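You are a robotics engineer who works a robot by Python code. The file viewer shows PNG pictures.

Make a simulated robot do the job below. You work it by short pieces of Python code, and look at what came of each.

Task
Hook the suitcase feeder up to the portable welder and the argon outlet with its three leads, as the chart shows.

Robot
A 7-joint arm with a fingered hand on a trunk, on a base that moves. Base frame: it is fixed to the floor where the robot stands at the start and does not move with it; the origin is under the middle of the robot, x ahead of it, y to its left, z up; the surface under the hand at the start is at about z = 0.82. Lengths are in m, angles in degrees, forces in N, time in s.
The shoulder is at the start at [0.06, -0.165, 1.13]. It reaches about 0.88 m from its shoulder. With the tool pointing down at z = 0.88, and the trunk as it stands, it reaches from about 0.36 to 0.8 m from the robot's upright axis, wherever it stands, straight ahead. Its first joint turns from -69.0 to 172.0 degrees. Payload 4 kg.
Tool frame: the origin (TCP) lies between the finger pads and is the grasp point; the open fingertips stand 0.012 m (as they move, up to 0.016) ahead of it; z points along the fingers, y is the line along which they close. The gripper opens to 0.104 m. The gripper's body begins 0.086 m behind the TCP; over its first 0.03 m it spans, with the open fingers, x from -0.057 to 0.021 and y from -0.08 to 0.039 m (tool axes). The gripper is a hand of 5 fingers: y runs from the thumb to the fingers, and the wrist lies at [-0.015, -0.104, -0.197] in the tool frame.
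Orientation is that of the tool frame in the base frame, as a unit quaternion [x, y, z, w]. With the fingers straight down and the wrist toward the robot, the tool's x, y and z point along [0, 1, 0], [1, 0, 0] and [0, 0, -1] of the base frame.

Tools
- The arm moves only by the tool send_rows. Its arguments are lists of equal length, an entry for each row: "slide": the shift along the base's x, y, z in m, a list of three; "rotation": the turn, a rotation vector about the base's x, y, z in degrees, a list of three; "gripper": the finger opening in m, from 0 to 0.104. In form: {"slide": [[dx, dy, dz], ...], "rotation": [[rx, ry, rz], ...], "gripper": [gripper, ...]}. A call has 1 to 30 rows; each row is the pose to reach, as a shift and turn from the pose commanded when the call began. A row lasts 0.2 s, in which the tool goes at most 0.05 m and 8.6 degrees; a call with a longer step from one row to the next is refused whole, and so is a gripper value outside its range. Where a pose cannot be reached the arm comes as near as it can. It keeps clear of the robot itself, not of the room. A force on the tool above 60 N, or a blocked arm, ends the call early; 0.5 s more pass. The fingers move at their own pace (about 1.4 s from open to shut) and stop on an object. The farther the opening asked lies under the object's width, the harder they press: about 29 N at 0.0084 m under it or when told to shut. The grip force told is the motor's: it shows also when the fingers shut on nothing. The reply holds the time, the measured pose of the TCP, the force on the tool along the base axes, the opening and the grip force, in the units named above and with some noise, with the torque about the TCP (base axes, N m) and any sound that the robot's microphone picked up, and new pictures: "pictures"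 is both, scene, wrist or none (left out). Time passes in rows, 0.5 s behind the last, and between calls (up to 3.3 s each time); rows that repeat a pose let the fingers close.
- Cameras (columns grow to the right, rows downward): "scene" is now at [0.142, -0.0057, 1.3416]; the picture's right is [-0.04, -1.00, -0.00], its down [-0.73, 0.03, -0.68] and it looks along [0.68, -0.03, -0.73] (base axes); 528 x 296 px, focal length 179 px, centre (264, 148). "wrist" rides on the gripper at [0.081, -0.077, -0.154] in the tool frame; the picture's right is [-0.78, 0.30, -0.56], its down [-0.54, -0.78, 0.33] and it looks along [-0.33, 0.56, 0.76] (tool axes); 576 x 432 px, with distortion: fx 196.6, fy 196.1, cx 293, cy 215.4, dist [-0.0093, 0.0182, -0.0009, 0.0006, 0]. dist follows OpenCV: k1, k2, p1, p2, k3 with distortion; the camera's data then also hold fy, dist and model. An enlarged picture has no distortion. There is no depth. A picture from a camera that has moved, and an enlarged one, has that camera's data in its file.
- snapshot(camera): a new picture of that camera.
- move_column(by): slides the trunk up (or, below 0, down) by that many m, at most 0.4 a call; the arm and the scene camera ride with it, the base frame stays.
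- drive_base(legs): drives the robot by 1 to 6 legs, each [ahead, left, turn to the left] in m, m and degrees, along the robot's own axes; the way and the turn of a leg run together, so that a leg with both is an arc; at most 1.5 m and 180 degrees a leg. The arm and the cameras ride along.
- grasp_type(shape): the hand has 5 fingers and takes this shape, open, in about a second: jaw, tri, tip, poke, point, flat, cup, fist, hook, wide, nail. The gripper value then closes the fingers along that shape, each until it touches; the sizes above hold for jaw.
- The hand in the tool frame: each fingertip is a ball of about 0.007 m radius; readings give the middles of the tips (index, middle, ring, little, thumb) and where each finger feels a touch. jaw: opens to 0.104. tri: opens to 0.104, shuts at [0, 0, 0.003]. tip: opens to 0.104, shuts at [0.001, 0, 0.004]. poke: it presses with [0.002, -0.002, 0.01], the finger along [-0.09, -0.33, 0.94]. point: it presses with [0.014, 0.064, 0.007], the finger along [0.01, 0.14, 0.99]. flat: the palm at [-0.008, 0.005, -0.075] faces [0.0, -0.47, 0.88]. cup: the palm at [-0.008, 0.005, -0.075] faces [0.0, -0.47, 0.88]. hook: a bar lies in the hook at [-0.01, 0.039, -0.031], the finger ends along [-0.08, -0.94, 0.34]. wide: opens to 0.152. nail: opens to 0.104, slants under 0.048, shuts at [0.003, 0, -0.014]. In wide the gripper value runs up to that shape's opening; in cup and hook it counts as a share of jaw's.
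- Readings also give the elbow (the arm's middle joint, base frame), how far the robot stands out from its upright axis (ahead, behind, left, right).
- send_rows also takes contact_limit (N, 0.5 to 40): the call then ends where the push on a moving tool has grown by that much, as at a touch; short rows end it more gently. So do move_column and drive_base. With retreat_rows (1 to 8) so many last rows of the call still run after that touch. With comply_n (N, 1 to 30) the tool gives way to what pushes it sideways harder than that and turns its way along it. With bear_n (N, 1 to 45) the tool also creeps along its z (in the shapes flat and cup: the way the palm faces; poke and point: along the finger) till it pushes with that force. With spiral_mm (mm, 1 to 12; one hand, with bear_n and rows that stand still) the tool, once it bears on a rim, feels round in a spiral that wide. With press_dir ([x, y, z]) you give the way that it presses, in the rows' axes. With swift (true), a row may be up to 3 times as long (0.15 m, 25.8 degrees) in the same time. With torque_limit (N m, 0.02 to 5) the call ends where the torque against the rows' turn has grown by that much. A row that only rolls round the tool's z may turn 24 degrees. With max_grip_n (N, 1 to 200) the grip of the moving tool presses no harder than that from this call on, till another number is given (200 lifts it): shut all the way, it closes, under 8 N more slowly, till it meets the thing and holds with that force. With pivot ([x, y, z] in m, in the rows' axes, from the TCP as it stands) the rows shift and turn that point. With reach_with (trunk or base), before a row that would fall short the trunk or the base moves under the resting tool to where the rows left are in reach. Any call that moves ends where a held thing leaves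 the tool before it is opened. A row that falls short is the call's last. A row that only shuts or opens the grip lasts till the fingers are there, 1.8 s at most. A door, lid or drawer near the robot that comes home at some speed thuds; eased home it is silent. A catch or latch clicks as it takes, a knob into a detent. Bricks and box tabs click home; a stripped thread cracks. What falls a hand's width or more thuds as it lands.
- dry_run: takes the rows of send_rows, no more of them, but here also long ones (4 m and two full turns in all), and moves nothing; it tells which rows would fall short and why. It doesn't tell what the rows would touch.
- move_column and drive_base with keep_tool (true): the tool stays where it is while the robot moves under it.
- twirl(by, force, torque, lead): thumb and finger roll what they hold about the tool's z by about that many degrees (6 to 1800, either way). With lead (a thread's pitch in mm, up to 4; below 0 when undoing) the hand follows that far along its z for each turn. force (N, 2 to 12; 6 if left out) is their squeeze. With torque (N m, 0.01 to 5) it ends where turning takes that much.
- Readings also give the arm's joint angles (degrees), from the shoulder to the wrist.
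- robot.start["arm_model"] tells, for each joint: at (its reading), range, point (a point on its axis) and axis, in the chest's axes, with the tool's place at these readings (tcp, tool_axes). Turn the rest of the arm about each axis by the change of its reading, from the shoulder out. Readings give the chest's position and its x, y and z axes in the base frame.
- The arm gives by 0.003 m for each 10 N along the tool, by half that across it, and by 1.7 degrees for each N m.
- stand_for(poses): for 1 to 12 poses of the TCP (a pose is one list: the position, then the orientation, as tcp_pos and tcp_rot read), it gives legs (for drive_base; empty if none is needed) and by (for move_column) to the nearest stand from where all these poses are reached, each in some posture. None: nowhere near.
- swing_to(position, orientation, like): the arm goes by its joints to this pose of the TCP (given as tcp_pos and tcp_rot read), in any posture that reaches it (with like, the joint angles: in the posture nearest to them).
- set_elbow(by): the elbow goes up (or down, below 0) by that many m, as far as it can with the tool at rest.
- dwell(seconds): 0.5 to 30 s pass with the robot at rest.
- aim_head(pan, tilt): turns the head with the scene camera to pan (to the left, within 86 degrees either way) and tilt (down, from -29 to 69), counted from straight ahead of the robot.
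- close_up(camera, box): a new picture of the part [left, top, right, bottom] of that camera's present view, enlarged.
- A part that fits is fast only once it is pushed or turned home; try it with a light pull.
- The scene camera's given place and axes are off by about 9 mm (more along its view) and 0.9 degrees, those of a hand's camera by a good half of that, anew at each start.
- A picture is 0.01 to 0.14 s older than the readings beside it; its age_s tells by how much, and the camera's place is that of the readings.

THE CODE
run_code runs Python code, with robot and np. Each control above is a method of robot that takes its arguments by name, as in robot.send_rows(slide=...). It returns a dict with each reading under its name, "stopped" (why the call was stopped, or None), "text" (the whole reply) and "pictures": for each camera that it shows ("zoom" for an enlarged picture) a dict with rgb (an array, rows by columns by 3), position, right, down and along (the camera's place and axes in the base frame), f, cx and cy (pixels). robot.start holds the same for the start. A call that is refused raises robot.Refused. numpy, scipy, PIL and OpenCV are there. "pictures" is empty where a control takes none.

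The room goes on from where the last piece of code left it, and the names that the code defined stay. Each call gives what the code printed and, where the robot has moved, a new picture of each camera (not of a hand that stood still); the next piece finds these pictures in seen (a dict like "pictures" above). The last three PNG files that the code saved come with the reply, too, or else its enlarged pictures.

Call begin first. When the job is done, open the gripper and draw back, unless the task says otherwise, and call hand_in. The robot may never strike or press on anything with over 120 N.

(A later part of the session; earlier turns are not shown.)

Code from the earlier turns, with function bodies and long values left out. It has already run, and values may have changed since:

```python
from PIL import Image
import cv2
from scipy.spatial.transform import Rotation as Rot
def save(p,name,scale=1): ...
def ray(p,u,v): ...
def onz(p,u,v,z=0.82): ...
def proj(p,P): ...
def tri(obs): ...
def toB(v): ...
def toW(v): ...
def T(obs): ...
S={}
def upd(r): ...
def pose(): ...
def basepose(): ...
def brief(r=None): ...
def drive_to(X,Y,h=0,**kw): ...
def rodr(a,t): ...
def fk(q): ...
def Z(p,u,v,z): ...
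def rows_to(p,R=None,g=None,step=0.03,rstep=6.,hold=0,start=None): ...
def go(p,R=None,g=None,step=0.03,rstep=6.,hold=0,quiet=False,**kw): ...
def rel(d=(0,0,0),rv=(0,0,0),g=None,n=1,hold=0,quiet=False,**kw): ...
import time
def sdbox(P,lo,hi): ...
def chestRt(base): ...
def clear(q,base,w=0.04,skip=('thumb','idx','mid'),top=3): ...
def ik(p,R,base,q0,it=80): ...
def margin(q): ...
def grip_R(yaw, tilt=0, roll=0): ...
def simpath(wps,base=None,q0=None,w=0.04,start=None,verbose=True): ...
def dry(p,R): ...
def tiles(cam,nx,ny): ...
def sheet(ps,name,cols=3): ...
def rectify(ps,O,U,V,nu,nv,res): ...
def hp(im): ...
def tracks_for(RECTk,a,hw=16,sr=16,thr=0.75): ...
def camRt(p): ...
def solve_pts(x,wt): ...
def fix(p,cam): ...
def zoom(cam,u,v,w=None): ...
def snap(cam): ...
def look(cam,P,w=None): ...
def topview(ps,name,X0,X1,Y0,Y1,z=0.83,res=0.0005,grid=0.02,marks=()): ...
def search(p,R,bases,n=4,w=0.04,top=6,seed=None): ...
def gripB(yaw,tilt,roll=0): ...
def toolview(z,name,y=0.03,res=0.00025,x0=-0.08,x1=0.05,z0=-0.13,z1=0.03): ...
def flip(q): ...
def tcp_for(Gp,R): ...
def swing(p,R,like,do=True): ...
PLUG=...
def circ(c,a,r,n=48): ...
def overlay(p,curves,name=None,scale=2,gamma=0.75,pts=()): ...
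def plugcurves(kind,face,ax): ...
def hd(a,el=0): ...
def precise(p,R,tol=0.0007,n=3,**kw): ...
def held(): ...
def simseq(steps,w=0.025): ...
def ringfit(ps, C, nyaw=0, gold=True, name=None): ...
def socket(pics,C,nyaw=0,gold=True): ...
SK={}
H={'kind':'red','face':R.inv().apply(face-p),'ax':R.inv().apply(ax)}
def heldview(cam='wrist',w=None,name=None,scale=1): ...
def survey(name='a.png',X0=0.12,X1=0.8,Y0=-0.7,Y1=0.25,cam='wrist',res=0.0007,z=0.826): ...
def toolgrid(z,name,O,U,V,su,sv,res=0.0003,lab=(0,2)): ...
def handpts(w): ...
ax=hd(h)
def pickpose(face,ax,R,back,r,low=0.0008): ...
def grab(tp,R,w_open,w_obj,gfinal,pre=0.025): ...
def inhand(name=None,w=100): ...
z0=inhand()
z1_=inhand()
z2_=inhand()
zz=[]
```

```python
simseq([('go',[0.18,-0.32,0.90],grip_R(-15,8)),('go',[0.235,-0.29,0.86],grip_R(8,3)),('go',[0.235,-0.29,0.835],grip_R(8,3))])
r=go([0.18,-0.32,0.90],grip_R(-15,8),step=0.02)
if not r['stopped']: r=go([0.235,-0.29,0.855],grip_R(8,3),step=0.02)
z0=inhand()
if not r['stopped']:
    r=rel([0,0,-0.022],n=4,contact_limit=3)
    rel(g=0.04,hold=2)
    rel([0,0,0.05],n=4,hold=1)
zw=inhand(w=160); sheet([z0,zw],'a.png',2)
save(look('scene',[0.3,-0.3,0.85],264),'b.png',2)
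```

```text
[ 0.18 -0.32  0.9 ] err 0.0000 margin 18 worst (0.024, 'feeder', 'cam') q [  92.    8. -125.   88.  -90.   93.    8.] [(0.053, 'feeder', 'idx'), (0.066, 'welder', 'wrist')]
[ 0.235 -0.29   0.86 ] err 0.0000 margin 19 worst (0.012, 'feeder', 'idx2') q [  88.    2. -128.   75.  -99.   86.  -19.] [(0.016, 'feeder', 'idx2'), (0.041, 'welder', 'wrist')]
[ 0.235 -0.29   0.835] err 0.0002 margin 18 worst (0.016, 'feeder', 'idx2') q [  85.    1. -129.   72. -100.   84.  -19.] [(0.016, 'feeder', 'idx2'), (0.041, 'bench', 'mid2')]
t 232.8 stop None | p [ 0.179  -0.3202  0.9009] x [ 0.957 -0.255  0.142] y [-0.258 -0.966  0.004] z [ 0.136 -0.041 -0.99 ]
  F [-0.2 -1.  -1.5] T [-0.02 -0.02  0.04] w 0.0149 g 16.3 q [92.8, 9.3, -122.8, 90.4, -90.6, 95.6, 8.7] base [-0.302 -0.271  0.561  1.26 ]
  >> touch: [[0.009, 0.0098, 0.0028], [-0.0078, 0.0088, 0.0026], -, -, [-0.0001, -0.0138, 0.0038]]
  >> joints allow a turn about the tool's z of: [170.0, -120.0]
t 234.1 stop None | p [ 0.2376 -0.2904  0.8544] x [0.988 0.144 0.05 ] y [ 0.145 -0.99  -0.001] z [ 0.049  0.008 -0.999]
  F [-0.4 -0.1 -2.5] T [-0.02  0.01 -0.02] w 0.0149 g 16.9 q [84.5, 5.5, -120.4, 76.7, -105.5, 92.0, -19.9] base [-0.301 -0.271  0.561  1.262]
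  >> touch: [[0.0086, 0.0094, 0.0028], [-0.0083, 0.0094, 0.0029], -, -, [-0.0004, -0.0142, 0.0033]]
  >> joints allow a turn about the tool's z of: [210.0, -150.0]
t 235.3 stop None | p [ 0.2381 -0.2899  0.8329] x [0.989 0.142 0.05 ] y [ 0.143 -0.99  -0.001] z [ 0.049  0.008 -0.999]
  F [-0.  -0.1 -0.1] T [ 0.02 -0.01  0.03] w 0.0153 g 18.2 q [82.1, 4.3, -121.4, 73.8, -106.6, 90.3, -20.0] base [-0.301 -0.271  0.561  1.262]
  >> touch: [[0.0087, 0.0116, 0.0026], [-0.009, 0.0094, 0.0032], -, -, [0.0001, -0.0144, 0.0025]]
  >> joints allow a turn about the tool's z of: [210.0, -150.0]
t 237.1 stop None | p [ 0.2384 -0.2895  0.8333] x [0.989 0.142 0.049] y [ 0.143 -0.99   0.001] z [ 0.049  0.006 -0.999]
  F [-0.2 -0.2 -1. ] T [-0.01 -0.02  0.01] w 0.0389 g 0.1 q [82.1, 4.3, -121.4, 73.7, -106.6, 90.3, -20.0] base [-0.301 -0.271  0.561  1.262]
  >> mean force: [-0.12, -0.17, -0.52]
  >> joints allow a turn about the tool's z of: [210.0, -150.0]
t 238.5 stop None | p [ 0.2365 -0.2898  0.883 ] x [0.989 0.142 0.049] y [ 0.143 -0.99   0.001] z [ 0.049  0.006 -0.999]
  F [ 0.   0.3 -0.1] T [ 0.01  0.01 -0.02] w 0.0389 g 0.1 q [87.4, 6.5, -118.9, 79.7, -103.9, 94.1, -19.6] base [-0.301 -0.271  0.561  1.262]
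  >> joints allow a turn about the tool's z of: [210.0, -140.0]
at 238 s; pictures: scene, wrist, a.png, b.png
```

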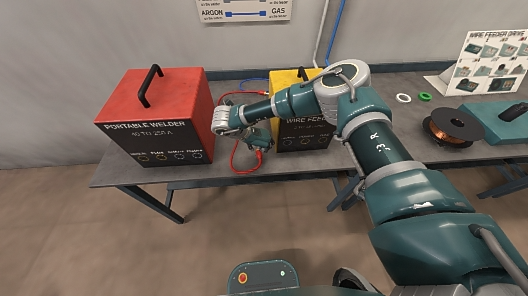

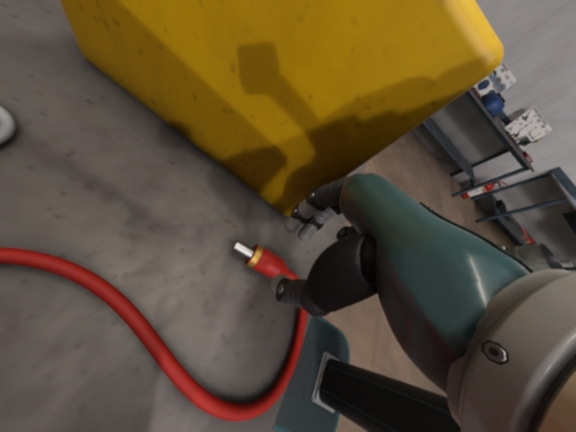

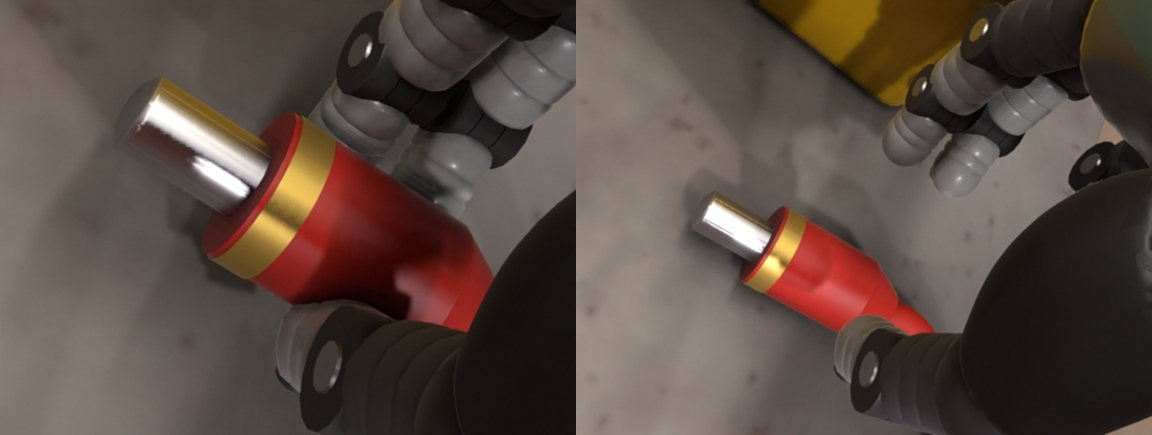

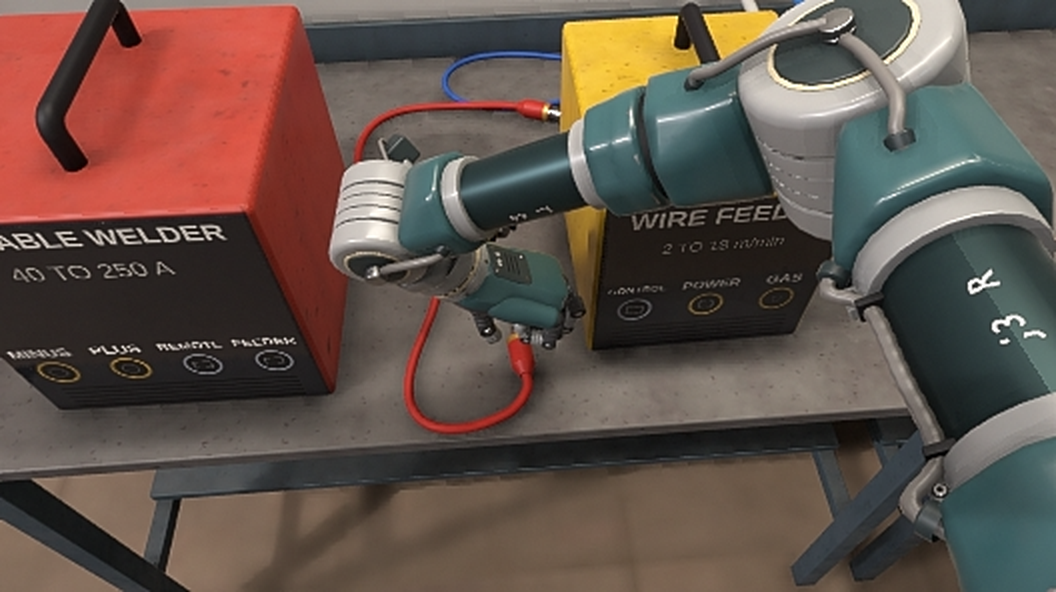

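```python
from scipy.optimize import minimize
PLUG['red']=[(0.021,0.0052),(0.019,0.0065),(0.0,0.0065),(0,0.0128),(-0.007,0.0128),(-0.032,0.0125),(-0.046,0.0062)]
DIM={'red':dict(R=.0125,Rg=.0128,L=.032,Lc=.046,rc=.0062,rp=.0065,Lp=.021),'blue':dict(R=.009,Rg=.0093,L=.032,Lc=.046,rc=.005,rp=.003,Lp=.016),'grey':dict(R=.011,Rg=.0113,L=.032,Lc=.046,rc=.005,rp=.009,Lp=.012)}
def colormaps(p,kind):
    f=np.asarray(p['rgb']).astype(np.float32)+4; r,g,b=f[...,0],f[...,1],f[...,2]
    sg=lambda x:1/(1+np.exp(-np.clip(x,-30,30)))
    gold=sg((g/b-1.45)/.06)*sg((1.75-r/g)/.06)
    body=sg((r/g-1.7)/.08) if kind=='red' else sg((b/r-1.35)/.06)
    return body,gold
def hullmask(p,pts,shape):
    uv=proj(p,toW(pts)).astype(np.float32); m=np.zeros(shape,np.uint8)
    cv2.fillConvexPoly(m,np.round(cv2.convexHull(uv)[:,0]*16).astype(np.int32),255,cv2.LINE_AA,4); return cv2.GaussianBlur(m.astype(np.float32)/255,(0,0),1.2)
def plugmasks(p,kind,face,ax):
    D=DIM[kind]; sh=p['rgb'].shape[:2]; C=lambda s,r:circ(face+s*ax,ax,r,32)
    hm=lambda *c:hullmask(p,np.vstack([C(*a) for a in c]),sh)
    allm=hm((0,D['R']),(-.001,D['Rg']),(-.007,D['Rg']),(-D['L'],D['R']),(-D['Lc'],D['rc'])); band=hm((-.001,D['Rg']),(-.007,D['Rg'])); pin=hm((0,D['rp']),(D['Lp'],D['rp']))
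    front=(toB(p['position'])-face)@ax>0
    gold=band*(1-(hm((0,D['R']),(-.001,D['Rg'])) if front else hm((-.007,D['Rg']),(-D['L'],D['R']))))
    return allm,gold,pin*(1 if front else 1-allm)
def fitplug(pics,kind,face,ax,fixz=None,level=False,prior=None,show=None):
    maps=[colormaps(p,kind) for p in pics]; face=np.array(face,float); h0=np.degrees(np.arctan2(ax[1],ax[0])); e0=np.degrees(np.arcsin(ax[2]))
    def unpack(x):
        f=face+x[:3]*.001
        if fixz is not None: f[2]=fixz
        return f,hd(h0+x[3]*2,0 if level else e0+x[4]*2)
    x=np.zeros(5)
    for rnd in range(3):
        f,a=unpack(x); W=[]
        for p,(mb,mg) in zip(pics,maps):
            allm,g,pin=plugmasks(p,kind,f,a); k=[41,21,13][rnd]
            roi=cv2.dilate((allm>.5).astype(np.uint8),np.ones((k,k),np.uint8)).astype(np.float32)
            roi*=1-cv2.dilate((pin>.3).astype(np.uint8),np.ones((5,5),np.uint8))
            roi*=1-(hullmask(p,np.vstack([circ(f-DIM[kind]['Lc']*a,a,.01),circ(f-.07*a,a,.02)]),allm.shape)>.5)
            W.append(roi)
        def loss(x):
            f,a=unpack(x); L=0
            for p,(mb,mg),w in zip(pics,maps,W):
                allm,g,pin=plugmasks(p,kind,f,a); b=allm-g
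                L+=(w*(mb*(1-b)+.35*b*(1-mb)+mg*b+.6*g*(1-mg))).sum()/np.sqrt(w.sum())
            return L+(prior(f,a) if prior else 0)+1e-4*(x@x)
        s=minimize(loss,x,method='Nelder-Mead',options=dict(initial_simplex=np.vstack([x,x+np.eye(5)*[3,1.5,.7][rnd]]),xatol=.03,fatol=.003,maxfev=350)); x=s.x
    f,a=unpack(x); print('fit face',f,'heading %.1f elev %.1f'%(np.degrees(np.arctan2(a[1],a[0])),np.degrees(np.arcsin(a[2]))),'loss %.2f'%s.fun)
    return f,a
t0=time.time()
zw=look('wrist',[0.25,-0.288,0.8315],100)
face,ax=fitplug([zw],'red',[0.258,-0.288,0.8315],hd(3),fixz=0.8315,level=True)
f2,a2=fitplug([zw],'red',face,ax)
print(time.time()-t0)
overlay(zw,plugcurves('red',face,ax),'b.png',1.5);
```

```text
fit face [ 0.2583 -0.2855  0.8315] heading 6.8 elev 0.0 loss 7.24
fit face [ 0.258  -0.2857  0.8311] heading 6.3 elev -1.3 loss 7.09
5.2716453075408936
at 238 s; pictures: b.png
```

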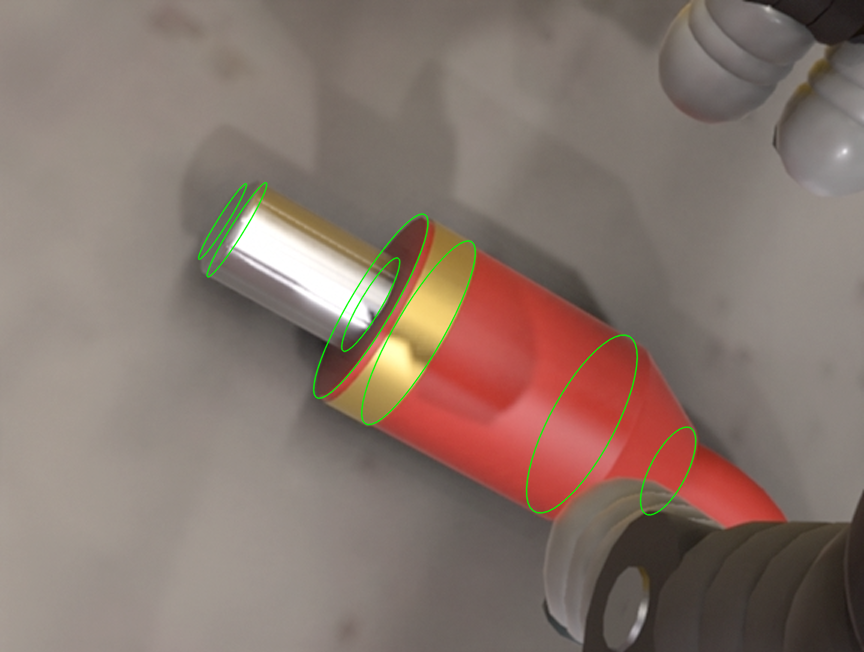

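```python
DIM['red'].update(L=.034,Lc=.048); PLUG['red']=[(0.021,0.0052),(0.019,0.0065),(0.0,0.0065),(0,0.0128),(-0.007,0.0128),(-0.034,0.0125),(-0.048,0.0062)]
h=6.5; ax=hd(h); RN=grip_R(h,14,0)
tp=pickpose(face,ax,RN,0.0215,0.0125,low=0.001); print(tp)
grab(tp,RN,0.038,0.025,0.01)
rel(g=0.022,hold=2,quiet=True); rel(g=0.010,hold=4)
def sethold(kind,face,ax):
    global H
    p,R=pose(); H={'kind':kind,'face':R.inv().apply(face-p),'ax':R.inv().apply(ax)}
def refit(name=None,w=100):
    f,a=held(); z=look('wrist',f-0.008*a,w); f,a=fitplug([z],H['kind'],f,a); sethold(H['kind'],f,a)
    print('   in hand',H['face'],H['ax']); return overlay(z,plugcurves(H['kind'],f,a),name,1)
sethold('red',face,ax); i0=refit()
rel([-0.005,0,0.07],n=6,hold=1); i1=refit()
simseq([('go',[0.17,-0.31,0.905],grip_R(2,14,0)),('go',[0.17,-0.474,0.90],grip_R(1.2,14,5))])
r=go([0.17,-0.31,0.905],grip_R(2,14,0),step=0.015)
if not r['stopped']: r=go([0.17,-0.474,0.90],grip_R(1.2,14,5),step=0.015,hold=2)
i2=refit(); sheet([i0,i1,i2],'a.png',3)
```

```text
tip heights [0.0127 0.0085 0.0121]
[ 0.2362 -0.288   0.8336]
t 241.1 stop None | p [ 0.2376 -0.2871  0.858 ] x [0.965 0.108 0.239] y [ 0.111 -0.994  0.   ] z [ 0.238  0.026 -0.971]
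  F [-0.4  0.1 -0.1] T [ 0.01 -0.   -0.01] w 0.0375 g 0.0 q [84.2, 6.6, -121.0, 83.3, -113.7, 91.8, -6.3] base [-0.301 -0.271  0.561  1.262]
  >> joints allow a turn about the tool's z of: [210.0, -80.0]
t 245.3 stop None | p [ 0.2353 -0.2904  0.8341] x [0.965 0.108 0.238] y [ 0.111 -0.994 -0.   ] z [ 0.236  0.027 -0.971]
  F [-0.1 -0.3  1.7] T [-0.09  0.    0.03] w 0.0305 g 0.1 q [80.6, 6.5, -120.5, 81.0, -116.6, 91.3, -6.5] base [-0.303 -0.27   0.556  1.262]
  >> touch: [-, [-0.0121, 0.0194, 0.0118], -, -, -]
  >> joints allow a turn about the tool's z of: [210.0, -80.0]
t 247.9 stop None | p [ 0.2354 -0.2903  0.8336] x [0.964 0.108 0.241] y [ 0.111 -0.994  0.001] z [ 0.24   0.026 -0.97 ]
  F [-0.4 -0.6 -0.1] T [ 0.01 -0.02 -0.04] w 0.0201 g 28.9 q [80.6, 6.5, -120.6, 81.0, -116.7, 91.3, -6.4] base [-0.302 -0.27   0.561  1.262]
  >> mean force: [-0.2, -0.2, -0.01]
  >> touch: [[0.0092, 0.0123, 0.0043], [-0.0093, 0.0128, 0.0016], -, -, [-0.0002, -0.012, 0.0022]]
  >> joints allow a turn about the tool's z of: [210.0, -80.0]
fit face [ 0.2578 -0.2881  0.8256] heading 10.0 elev -1.6 loss 9.05
   in hand [0.02   0.0003 0.0132] [ 0.9614 -0.0626  0.2678]
t 249.7 stop None | p [ 0.2302 -0.2892  0.9048] x [0.965 0.108 0.239] y [ 0.111 -0.994  0.   ] z [ 0.238  0.026 -0.971]
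  F [-0.1  0.5 -0.1] T [-0.01 -0.02  0.04] w 0.0196 g 29.7 q [87.9, 9.5, -116.8, 89.7, -112.2, 97.0, -6.2] base [-0.302 -0.27   0.561  1.262]
  >> touch: [[0.0098, 0.0126, 0.0045], [-0.0098, 0.0132, 0.002], -, -, [-0.0009, -0.0117, 0.0017]]
  >> joints allow a turn about the tool's z of: [210.0, -90.0]
fit face [ 0.2524 -0.289   0.8964] heading 9.6 elev -2.0 loss 8.85
   in hand [0.0194 0.0023 0.0134] [ 0.9602 -0.056   0.2735]
[ 0.17  -0.31   0.905] err 0.0000 margin 14 worst (0.024, 'feeder', 'idx2') q [  87.   14. -117.  102. -111.  101.    6.] [(0.061, 'feeder', 'idx'), (0.099, 'welder', 'wrist')]
[ 0.17  -0.474  0.9  ] err 0.0000 margin 15 worst (0.038, 'feeder', 'cam') q [  93.   42. -125.  115. -122.   88.   -4.] [(0.038, 'feeder', 'cam'), (0.076, 'fhandle', 'cam')]
t 251.1 stop None | p [ 0.1729 -0.3113  0.9033] x [0.969 0.038 0.242] y [ 0.04  -0.999 -0.004] z [ 0.242  0.013 -0.97 ]
  F [ 0.4 -0.3 -1.2] T [-0.   -0.03  0.02] w 0.0195 g 29.0 q [87.4, 13.9, -117.1, 102.0, -111.1, 100.9, 5.7] base [-0.302 -0.27   0.561  1.262]
  >> touch: [[0.0087, 0.012, 0.0038], [-0.0085, 0.0117, 0.0023], -, -, [0.0006, -0.012, 0.0019]]
  >> joints allow a turn about the tool's z of: [200.0, -90.0]
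t 253.9 stop None | p [ 0.17   -0.4729  0.8997] x [0.971 0.004 0.241] y [ 0.025 -0.996 -0.082] z [ 0.239  0.085 -0.967]
  F [ 0.1 -0.5 -0.2] T [-0.01 -0.02 -0.03] w 0.0192 g 29.0 q [92.6, 41.9, -124.6, 115.7, -122.3, 89.9, -3.6] base [-0.302 -0.273  0.561  1.262]
  >> mean force: [0.08, -0.07, -1.03]
  >> touch: [[0.0096, 0.0121, 0.004], [-0.0088, 0.0129, 0.0022], -, -, [0.001, -0.0119, 0.0025]]
  >> joints allow a turn about the tool's z of: [210.0, -50.0]
fit face [ 0.1899 -0.4742  0.8892] heading 2.0 elev -2.4 loss 9.59
   in hand [0.0168 0.0027 0.0149] [ 0.9594 -0.0064  0.282 ]
at 254 s; pictures: scene, wrist, a.png
```

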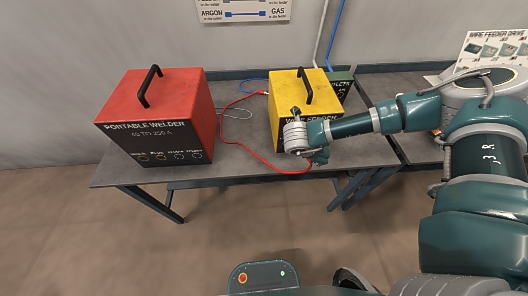

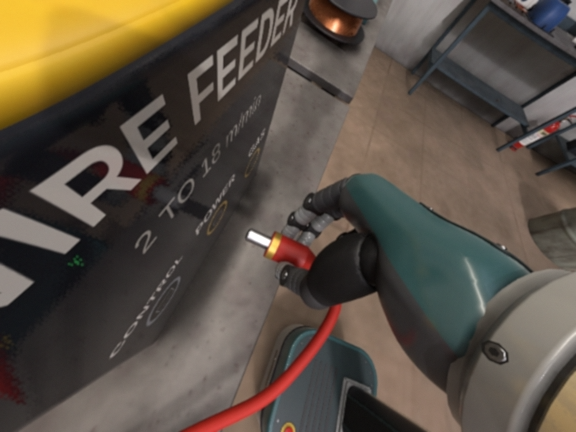

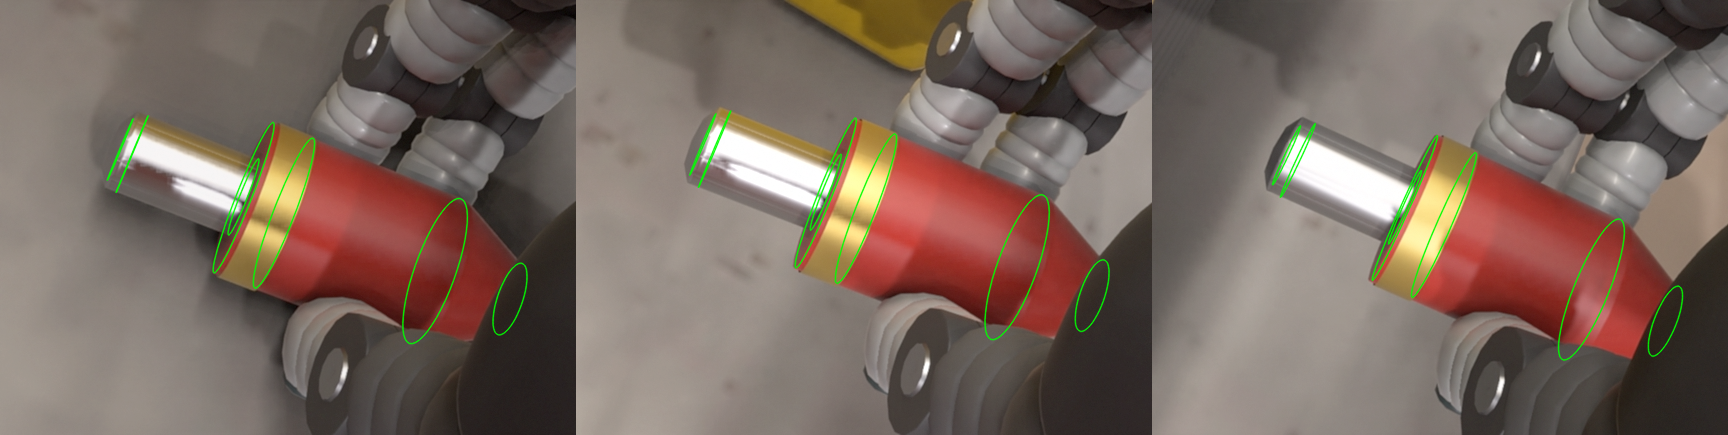

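```python
_hullmask=hullmask
def sphere_pts(c,r):
    return np.vstack([circ(c,a,r,16) for a in([1,0,0],[0,1,0],[0,0,1],[1,1,0],[1,-1,0],[0,1,1],[0,1,-1],[1,0,1],[1,0,-1])])
def thumbmask(z):
    p,R=pose(); t=np.array(S['fingertips'][4]); W=lambda v:p+R.apply(v); sh=z['rgb'].shape[:2]
    m=hullmask(z,np.vstack([sphere_pts(W(t),.0125),sphere_pts(W(t+[0,-.011,-.02]),.0135),sphere_pts(W([0,-.04,-.05]),.014)]),sh)
    m=np.maximum(m,hullmask(z,np.vstack([sphere_pts(W([0.001,-.04,-.06]),.014),sphere_pts(W([.005,-.034,-.085]),.021)]),sh)); return m>.3
def fitplug(pics,kind,face,ax,fixz=None,level=False,prior=None,excl=None):
    maps=[colormaps(p,kind) for p in pics]; face=np.array(face,float); h0=np.degrees(np.arctan2(ax[1],ax[0])); e0=np.degrees(np.arcsin(ax[2]))
    def unpack(x):
        f=face+x[:3]*.001
        if fixz is not None: f[2]=fixz
        return f,hd(h0+x[3]*2,0 if level else e0+x[4]*2)
    x=np.zeros(5)
    for rnd in range(3):
        f,a=unpack(x); W=[]
        for i,p in enumerate(pics):
            allm,g,pin=plugmasks(p,kind,f,a); k=[41,21,13][rnd]
            roi=cv2.dilate((allm>.5).astype(np.uint8),np.ones((k,k),np.uint8)).astype(np.float32)
            roi*=1-cv2.dilate((pin>.3).astype(np.uint8),np.ones((5,5),np.uint8))
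            roi*=1-(hullmask(p,np.vstack([circ(f-DIM[kind]['Lc']*a,a,.01),circ(f-.07*a,a,.02)]),allm.shape)>.5)
            if excl is not None and excl[i] is not None: roi*=1-excl[i]
            W.append(roi)
        def loss(x):
            f,a=unpack(x); L=0
            for p,(mb,mg),w in zip(pics,maps,W):
                allm,g,pin=plugmasks(p,kind,f,a); b=allm-g
                L+=(w*(mb*(1-b)+.7*b*(1-mb)+mg*(1-g)+.7*g*(1-mg))).sum()/np.sqrt(w.sum())
            return L+(prior(f,a) if prior else 0)+1e-4*(x@x)
        s=minimize(loss,x,method='Nelder-Mead',options=dict(initial_simplex=np.vstack([x,x+np.eye(5)*[3,1.5,.7][rnd]]),xatol=.03,fatol=.003,maxfev=400)); x=s.x
    f,a=unpack(x); print('fit face',f,'heading %.1f elev %.1f'%(np.degrees(np.arctan2(a[1],a[0])),np.degrees(np.arcsin(a[2]))),'loss %.2f'%s.fun)
    return f,a
def touchmid():
    t=S.get('touch')
    if not t or t[4] is None or (t[0] is None and t[1] is None): return np.array([0,0,.0025])
    fs=np.mean([a for a in t[:2] if a is not None],0); return (fs+np.array(t[4]))/2
def refit(name=None,w=100,wp=0.15):
    f,a=held(); z=look('wrist',f-0.008*a,w); p,R=pose(); m=p+R.apply(touchmid()); ex=thumbmask(z)
    pr=lambda f,a: wp*(np.linalg.norm(np.cross(m-f,a))/.001)**2
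    f,a=fitplug([z],H['kind'],f,a,prior=pr,excl=[ex]); sethold(H['kind'],f,a)
    print('   in hand',H['face'],H['ax'],'off touch mid',R.inv().apply((f-m)-((f-m)@a)*a)); im=overlay(z,plugcurves(H['kind'],f,a),None,1); im[ex]//=2
    if name: Image.fromarray(im).save(name)
    return im
i0=refit(wp=0); i1=refit(); sheet([i0,i1],'a.png',2)
def sockview(name,key,nyaw,w=150,scale=1.5):
    f,a=held(); tip=f+DIM[H['kind']]['Lp']*a; C=SK[key]; z=look('wrist',(tip+C)/2,w); n=hd(nyaw)
    print('tip-socket (along, left, up)',np.array([(tip-C)@n,(tip-C)@hd(nyaw+90),(tip-C)[2]]).round(4))
    overlay(z,plugcurves(H['kind'],f,a)+[circ(C,n,.0156),circ(C,n,.0075),np.array([tip,tip+a*((C-tip)@n)/(a@n)])],name,scale,gamma=0.6); return z
zz=sockview('b.png','POWER',1.2)
```

```text
fit face [ 0.1902 -0.4727  0.893 ] heading 0.7 elev -3.0 loss 8.42
   in hand [0.018  0.0009 0.0113] [0.9565 0.0158 0.2912] off touch mid [-0.0009  0.0003  0.003 ]
fit face [ 0.1905 -0.4718  0.8953] heading 0.5 elev -2.9 loss 8.96
   in hand [ 0.0189 -0.0002  0.0093] [0.9573 0.0197 0.2885] off touch mid [-0.0003 -0.0009  0.0009]
tip-socket (along, left, up) [-0.0316  0.003   0.0005]
at 254 s; pictures: a.png, b.png
```

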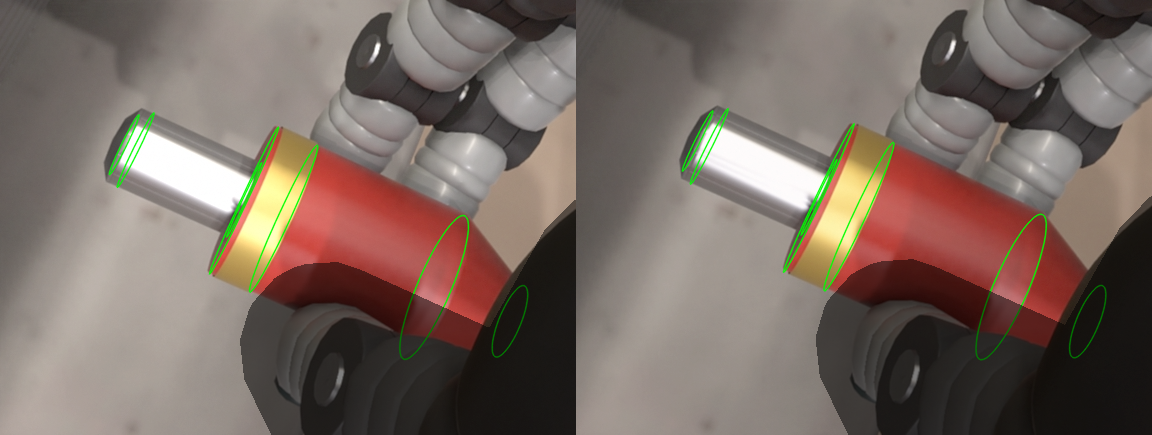

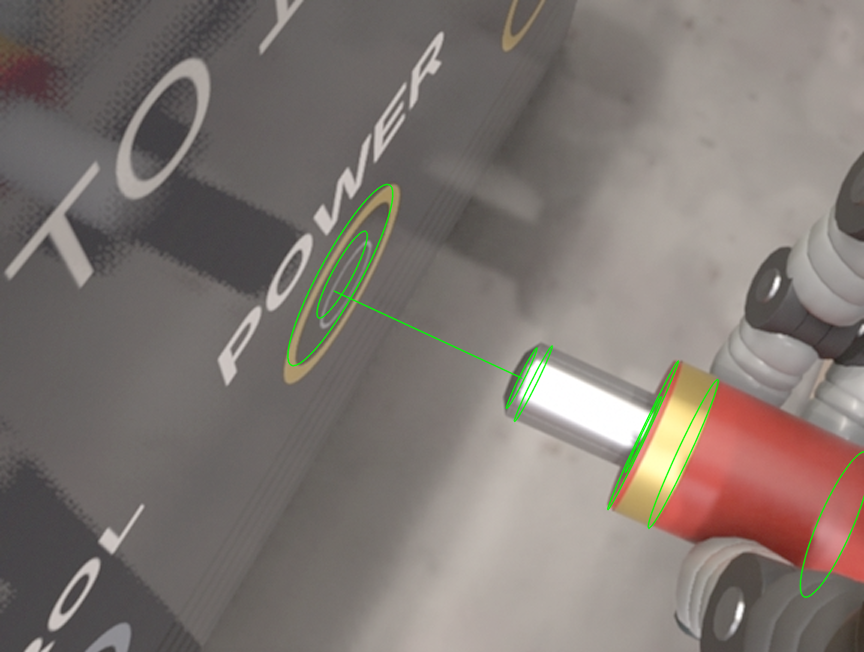

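```python
DIM['red'].update(Lp=.0225,rp=.0068); PLUG['red'][:3]=[(0.0225,0.005),(0.020,0.0068),(0.0,0.0068)]
Cs=toB(onz(zz,346/1.5,284/1.5,0.8938)); print(Cs,SK['POWER'])
def alignpose(C,nyaw,gap):
    p,R=pose(); f,a=held(); n=hd(nyaw); ax_=np.cross(a,n); s=np.linalg.norm(ax_)
    Q=Rot.from_rotvec(ax_/s*np.arcsin(s)) if s>1e-6 else Rot.identity(); R2=Q*R
    return np.array(C)-n*(gap+DIM[H['kind']]['Lp'])-R2.apply(H['face']),R2
def tipinfo(C,nyaw):
    f,a=held(); tip=f+DIM[H['kind']]['Lp']*a; n=hd(nyaw); d=np.array([(tip-C)@n,(tip-C)@hd(nyaw+90),(tip-C)[2]]); print('   tip rel socket (in,left,up) mm',(d*1000).round(1)); return d
p1,R1=alignpose(Cs,1.2,0.008); p2,_=alignpose(Cs,1.2,-0.0225)
simseq([('go',p1,R1),('go',p2,R1)])
precise(p1,R1); tipinfo(Cs,1.2)
SK['cur']=Cs; sockview('a.png','cur',1.2)
n=hd(1.2)
rel(n*0.014,n=14,contact_limit=4); tipinfo(Cs,1.2)
sockview('b.png','cur',1.2);
```

```text
[ 0.2418 -0.4728  0.8938] [ 0.2431 -0.474   0.8938]
[ 0.1906 -0.4747  0.8972] err 0.0002 margin 22 worst (0.032, 'feeder', 'cam') q [  92.   41. -125.  112. -125.   87.   -4.] [(0.032, 'feeder', 'cam'), (0.068, 'fhandle', 'cam')]
[ 0.2211 -0.4741  0.8972] err 0.0000 margin 23 worst (0.004, 'feeder', 'idx') q [  92.   39. -124.  106. -123.   85.   -8.] [(0.004, 'feeder', 'idx'), (0.048, 'fhandle', 'cam')]
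t 255.7 stop None | p [ 0.1906 -0.4733  0.8978] x [0.958 0.012 0.286] y [ 0.035 -0.996 -0.077] z [ 0.284  0.084 -0.955]
  F [-0.1 -0.9 -1. ] T [-0.02 -0.03 -0.01] w 0.0193 g 29.2 q [91.9, 41.0, -124.5, 112.9, -125.0, 88.5, -3.8] base [-0.302 -0.273  0.561  1.262]
  >> touch: [[0.0069, 0.0122, 0.0039], [-0.0094, 0.0111, 0.0019], -, -, [-0.0003, -0.0122, 0.0021]]
  >> joints allow a turn about the tool's z of: [210.0, -50.0]
   tip rel socket (in,left,up) mm [-7.9  1.2  0.5]
tip-socket (along, left, up) [-0.0079  0.0012  0.0005]
t 258.9 stop None | p [ 0.2052 -0.4732  0.8962] x [0.957 0.012 0.288] y [ 0.036 -0.996 -0.079] z [ 0.286  0.085 -0.954]
  F [-1.1 -1.5 -0.4] T [ 0.   0.  -0.1] w 0.0191 g 29.3 q [91.7, 40.1, -123.9, 109.9, -124.3, 87.6, -5.7] base [-0.302 -0.273  0.548  1.261]
  >> touch: [[0.006, 0.0125, 0.004], [-0.0088, 0.0129, 0.002], -, -, [-0.0011, -0.0119, 0.0022]]
  >> joints allow a turn about the tool's z of: [210.0, -50.0]
   tip rel socket (in,left,up) mm [ 6.7  1.  -1. ]
tip-socket (along, left, up) [ 0.0067  0.001  -0.001 ]
at 259 s; pictures: scene, wrist, a.png, b.png
```

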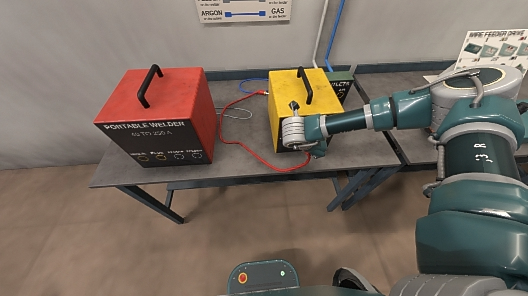

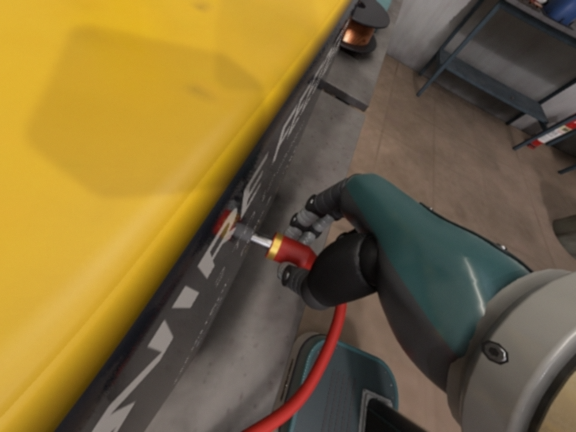

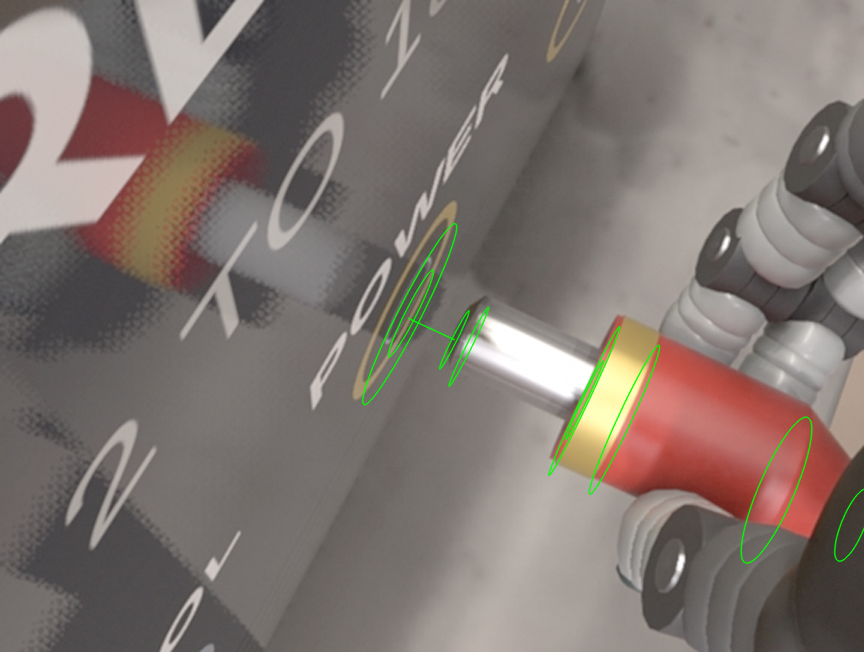

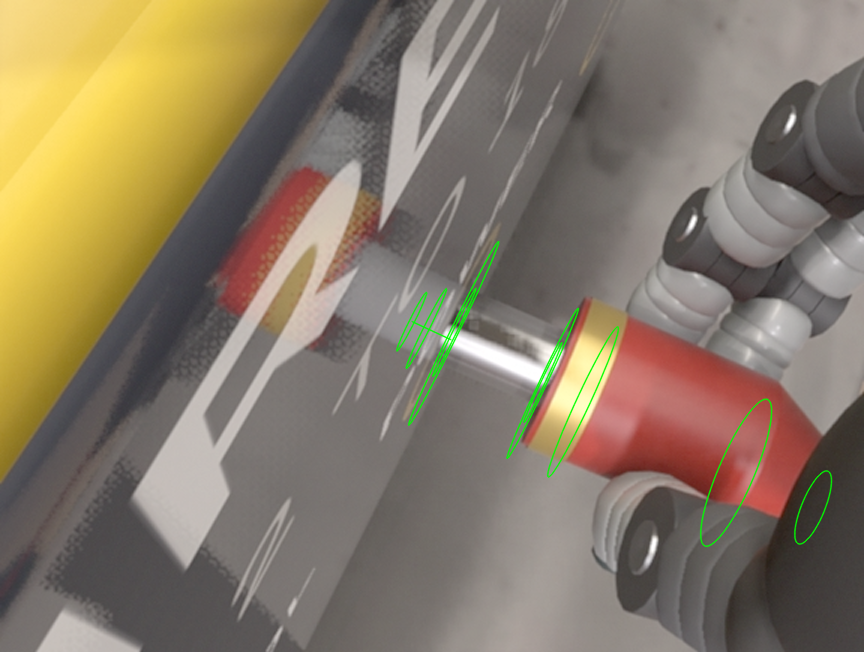

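```python
for i in range(4):
    r=rel(n*0.005,n=5,hold=2,contact_limit=14); tipinfo(Cs,1.2)
    if r['stopped'] or 'heard' in r['text']: break
sockview('b.png','cur',1.2); save(look('scene',Cs,88),'a.png',2)
```

```text
t 260.5 stop None | p [ 0.2068 -0.4739  0.8977] x [0.958 0.008 0.286] y [ 0.031 -0.996 -0.078] z [ 0.284  0.083 -0.955]
  F [-3.2 -2.2 -1. ] T [-0.02 -0.02 -0.12] w 0.0191 g 29.3 q [91.7, 39.8, -123.7, 109.1, -123.9, 87.5, -6.2] base [-0.303 -0.273  0.548  1.262]
  >> mean force: [-2.35, -4.25, -1.44]
  >> touch: [[0.0066, 0.0132, 0.0043], [-0.0095, 0.0127, 0.0023], -, -, [-0.0011, -0.0118, 0.0024]]
  >> joints allow a turn about the tool's z of: [210.0, -50.0]
   tip rel socket (in,left,up) mm [8.2 0.1 0.4]
t 262.1 stop None | p [ 0.2119 -0.474   0.8952] x [0.959 0.006 0.283] y [ 0.029 -0.997 -0.076] z [ 0.282  0.081 -0.956]
  F [-3.9 -3.  -1.3] T [-0.02 -0.05 -0.13] w 0.0189 g 28.9 q [91.5, 39.4, -123.5, 108.0, -123.7, 87.2, -6.7] base [-0.303 -0.273  0.561  1.262]
  >> mean force: [-2.22, -4.79, -0.88]
  >> touch: [[0.0055, 0.0133, 0.0042], [-0.0095, 0.013, 0.0019], -, -, [-0.001, -0.0122, 0.0023]]
  >> joints allow a turn about the tool's z of: [210.0, -50.0]
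   tip rel socket (in,left,up) mm [13.3 -0.2 -2.2]
t 263.7 stop None | p [ 0.214  -0.4744  0.8961] x [0.96  0.006 0.28 ] y [ 0.029 -0.997 -0.077] z [ 0.278  0.082 -0.957]
  F [-8.7 -3.8  0.5] T [-0.03  0.   -0.12] w 0.0189 g 29.4 q [91.4, 39.1, -123.4, 107.1, -123.4, 86.9, -7.4] base [-0.304 -0.274  0.541  1.263]
  >> mean force: [-6.75, -6.35, 0.12]
  >> touch: [[0.0061, 0.0127, 0.0042], [-0.0101, 0.0131, 0.001], -, -, [-0.0013, -0.0123, 0.002]]
  >> joints allow a turn about the tool's z of: [210.0, -50.0]
   tip rel socket (in,left,up) mm [15.4 -0.7 -1.5]
t 265.3 stop None | p [ 0.2168 -0.4745  0.8966] x [0.96  0.005 0.279] y [ 0.029 -0.996 -0.081] z [ 0.277  0.086 -0.957]
  F [-14.9  -4.8   0. ] T [-0.05  0.03 -0.23] w 0.0192 g 29.3 q [91.4, 39.0, -123.1, 106.1, -122.7, 86.4, -8.5] base [-0.306 -0.274  0.535  1.262]
  >> mean force: [-13.07, -9.32, 0.08]
  >> touch: [[0.008, 0.0136, 0.004], [-0.0111, 0.0133, 0.0022], -, -, [-0.0023, -0.0116, 0.0008]]
  >> joints allow a turn about the tool's z of: [210.0, -50.0]
   tip rel socket (in,left,up) mm [18.2 -0.8 -1.1]
tip-socket (along, left, up) [ 0.0182 -0.0008 -0.0011]
at 265 s; pictures: scene, wrist, b.png, a.png
```

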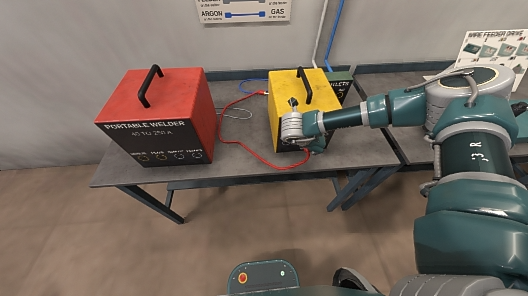

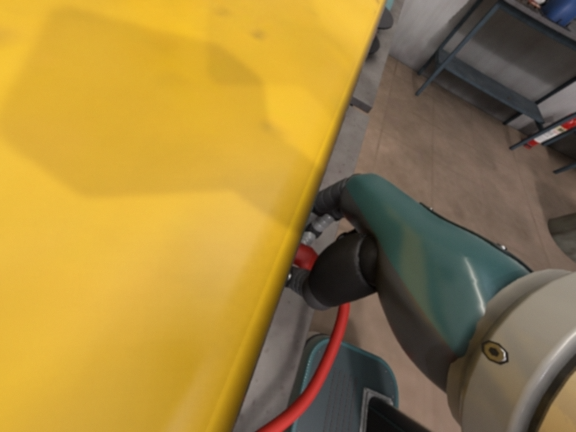

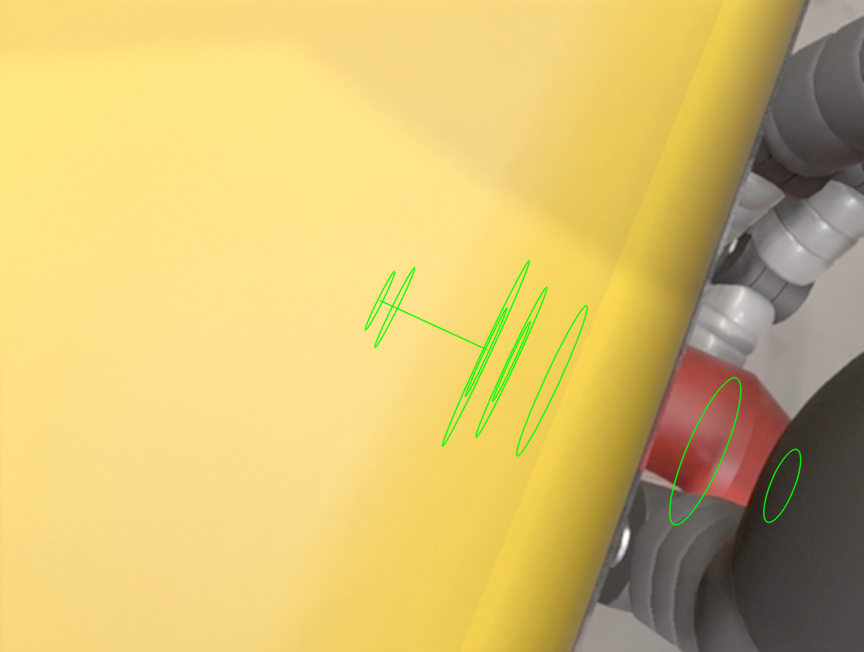

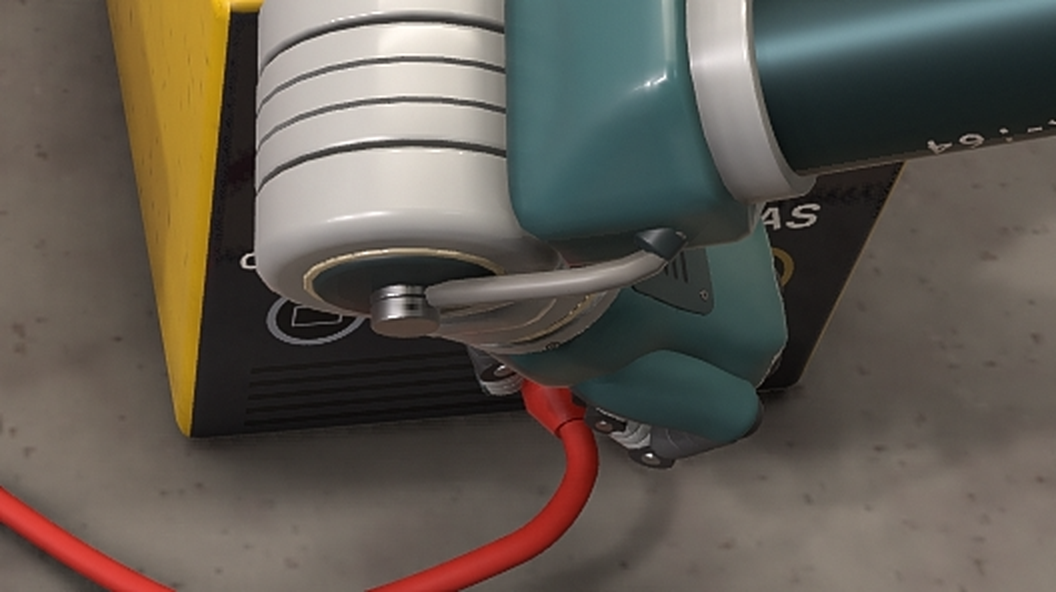

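```python
def F(): return toB(S.get('mean force',S['wrist_force']) if 'mean force' in S['text'] else S['wrist_force'])
rel([0,-0.0025,0],n=2,hold=3); tipinfo(Cs,1.2)
for i in range(3):
    r=rel(n*0.003,n=3,hold=3); tipinfo(Cs,1.2)
    if r['stopped'] or 'heard' in r['text'] or F()[0]<-24: break
sockview('b.png','cur',1.2); save(look('scene',Cs,88),'a.png',2)
```

```text
t 266.5 stop None | p [ 0.2168 -0.475   0.8967] x [0.961 0.007 0.276] y [ 0.032 -0.996 -0.086] z [ 0.274  0.091 -0.957]
  F [-14.9  -1.5  -1.1] T [-0.05 -0.01 -0.14] w 0.0192 g 29.8 q [91.4, 39.4, -123.1, 106.2, -122.8, 86.2, -8.7] base [-0.306 -0.273  0.566  1.261]
  >> mean force: [-14.27, -7.09, -0.28]
  >> touch: [[0.0084, 0.0129, 0.004], [-0.0105, 0.0115, 0.0022], -, -, [-0.0024, -0.0121, 0.001]]
  >> joints allow a turn about the tool's z of: [210.0, -50.0]
   tip rel socket (in,left,up) mm [18.2 -1.1 -1.1]
t 267.8 stop None | p [ 0.2193 -0.4738  0.8956] x [0.961 0.007 0.277] y [ 0.032 -0.996 -0.085] z [ 0.276  0.091 -0.957]
  F [-17.3  -0.9  -0.8] T [-0.03  0.   -0.05] w 0.0195 g 28.6 q [91.4, 39.2, -123.0, 105.8, -122.7, 86.0, -9.2] base [-0.307 -0.273  0.548  1.261]
  >> mean force: [-15.4, -7.08, -0.51]
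  >> touch: [[0.0055, 0.0132, 0.0043], [-0.0096, 0.0125, 0.0023], -, -, [-0.0036, -0.0125, 0.0002]]
  >> joints allow a turn about the tool's z of: [210.0, -50.0]
   tip rel socket (in,left,up) mm [20.7 -0.  -2.1]
t 269.1 stop None | p [ 0.2235 -0.4748  0.8964] x [0.961 0.007 0.277] y [ 0.032 -0.996 -0.084] z [ 0.275  0.089 -0.957]
  F [-14.1  -1.6   0.4] T [-0.05  0.01 -0.18] w 0.0191 g 29.0 q [91.4, 38.8, -122.8, 105.0, -122.5, 85.9, -9.5] base [-0.306 -0.273  0.548  1.261]
  >> mean force: [-12.38, -7.02, -0.44]
  >> touch: [[0.007, 0.013, 0.0038], [-0.0099, 0.0131, 0.0022], -, -, [-0.0027, -0.0121, 0.001]]
  >> joints allow a turn about the tool's z of: [210.0, -50.0]
  >> heard: snap
   tip rel socket (in,left,up) mm [24.9 -1.1 -1.3]
tip-socket (along, left, up) [ 0.0249 -0.0011 -0.0013]
at 269 s; pictures: scene, wrist, b.png, a.png
```

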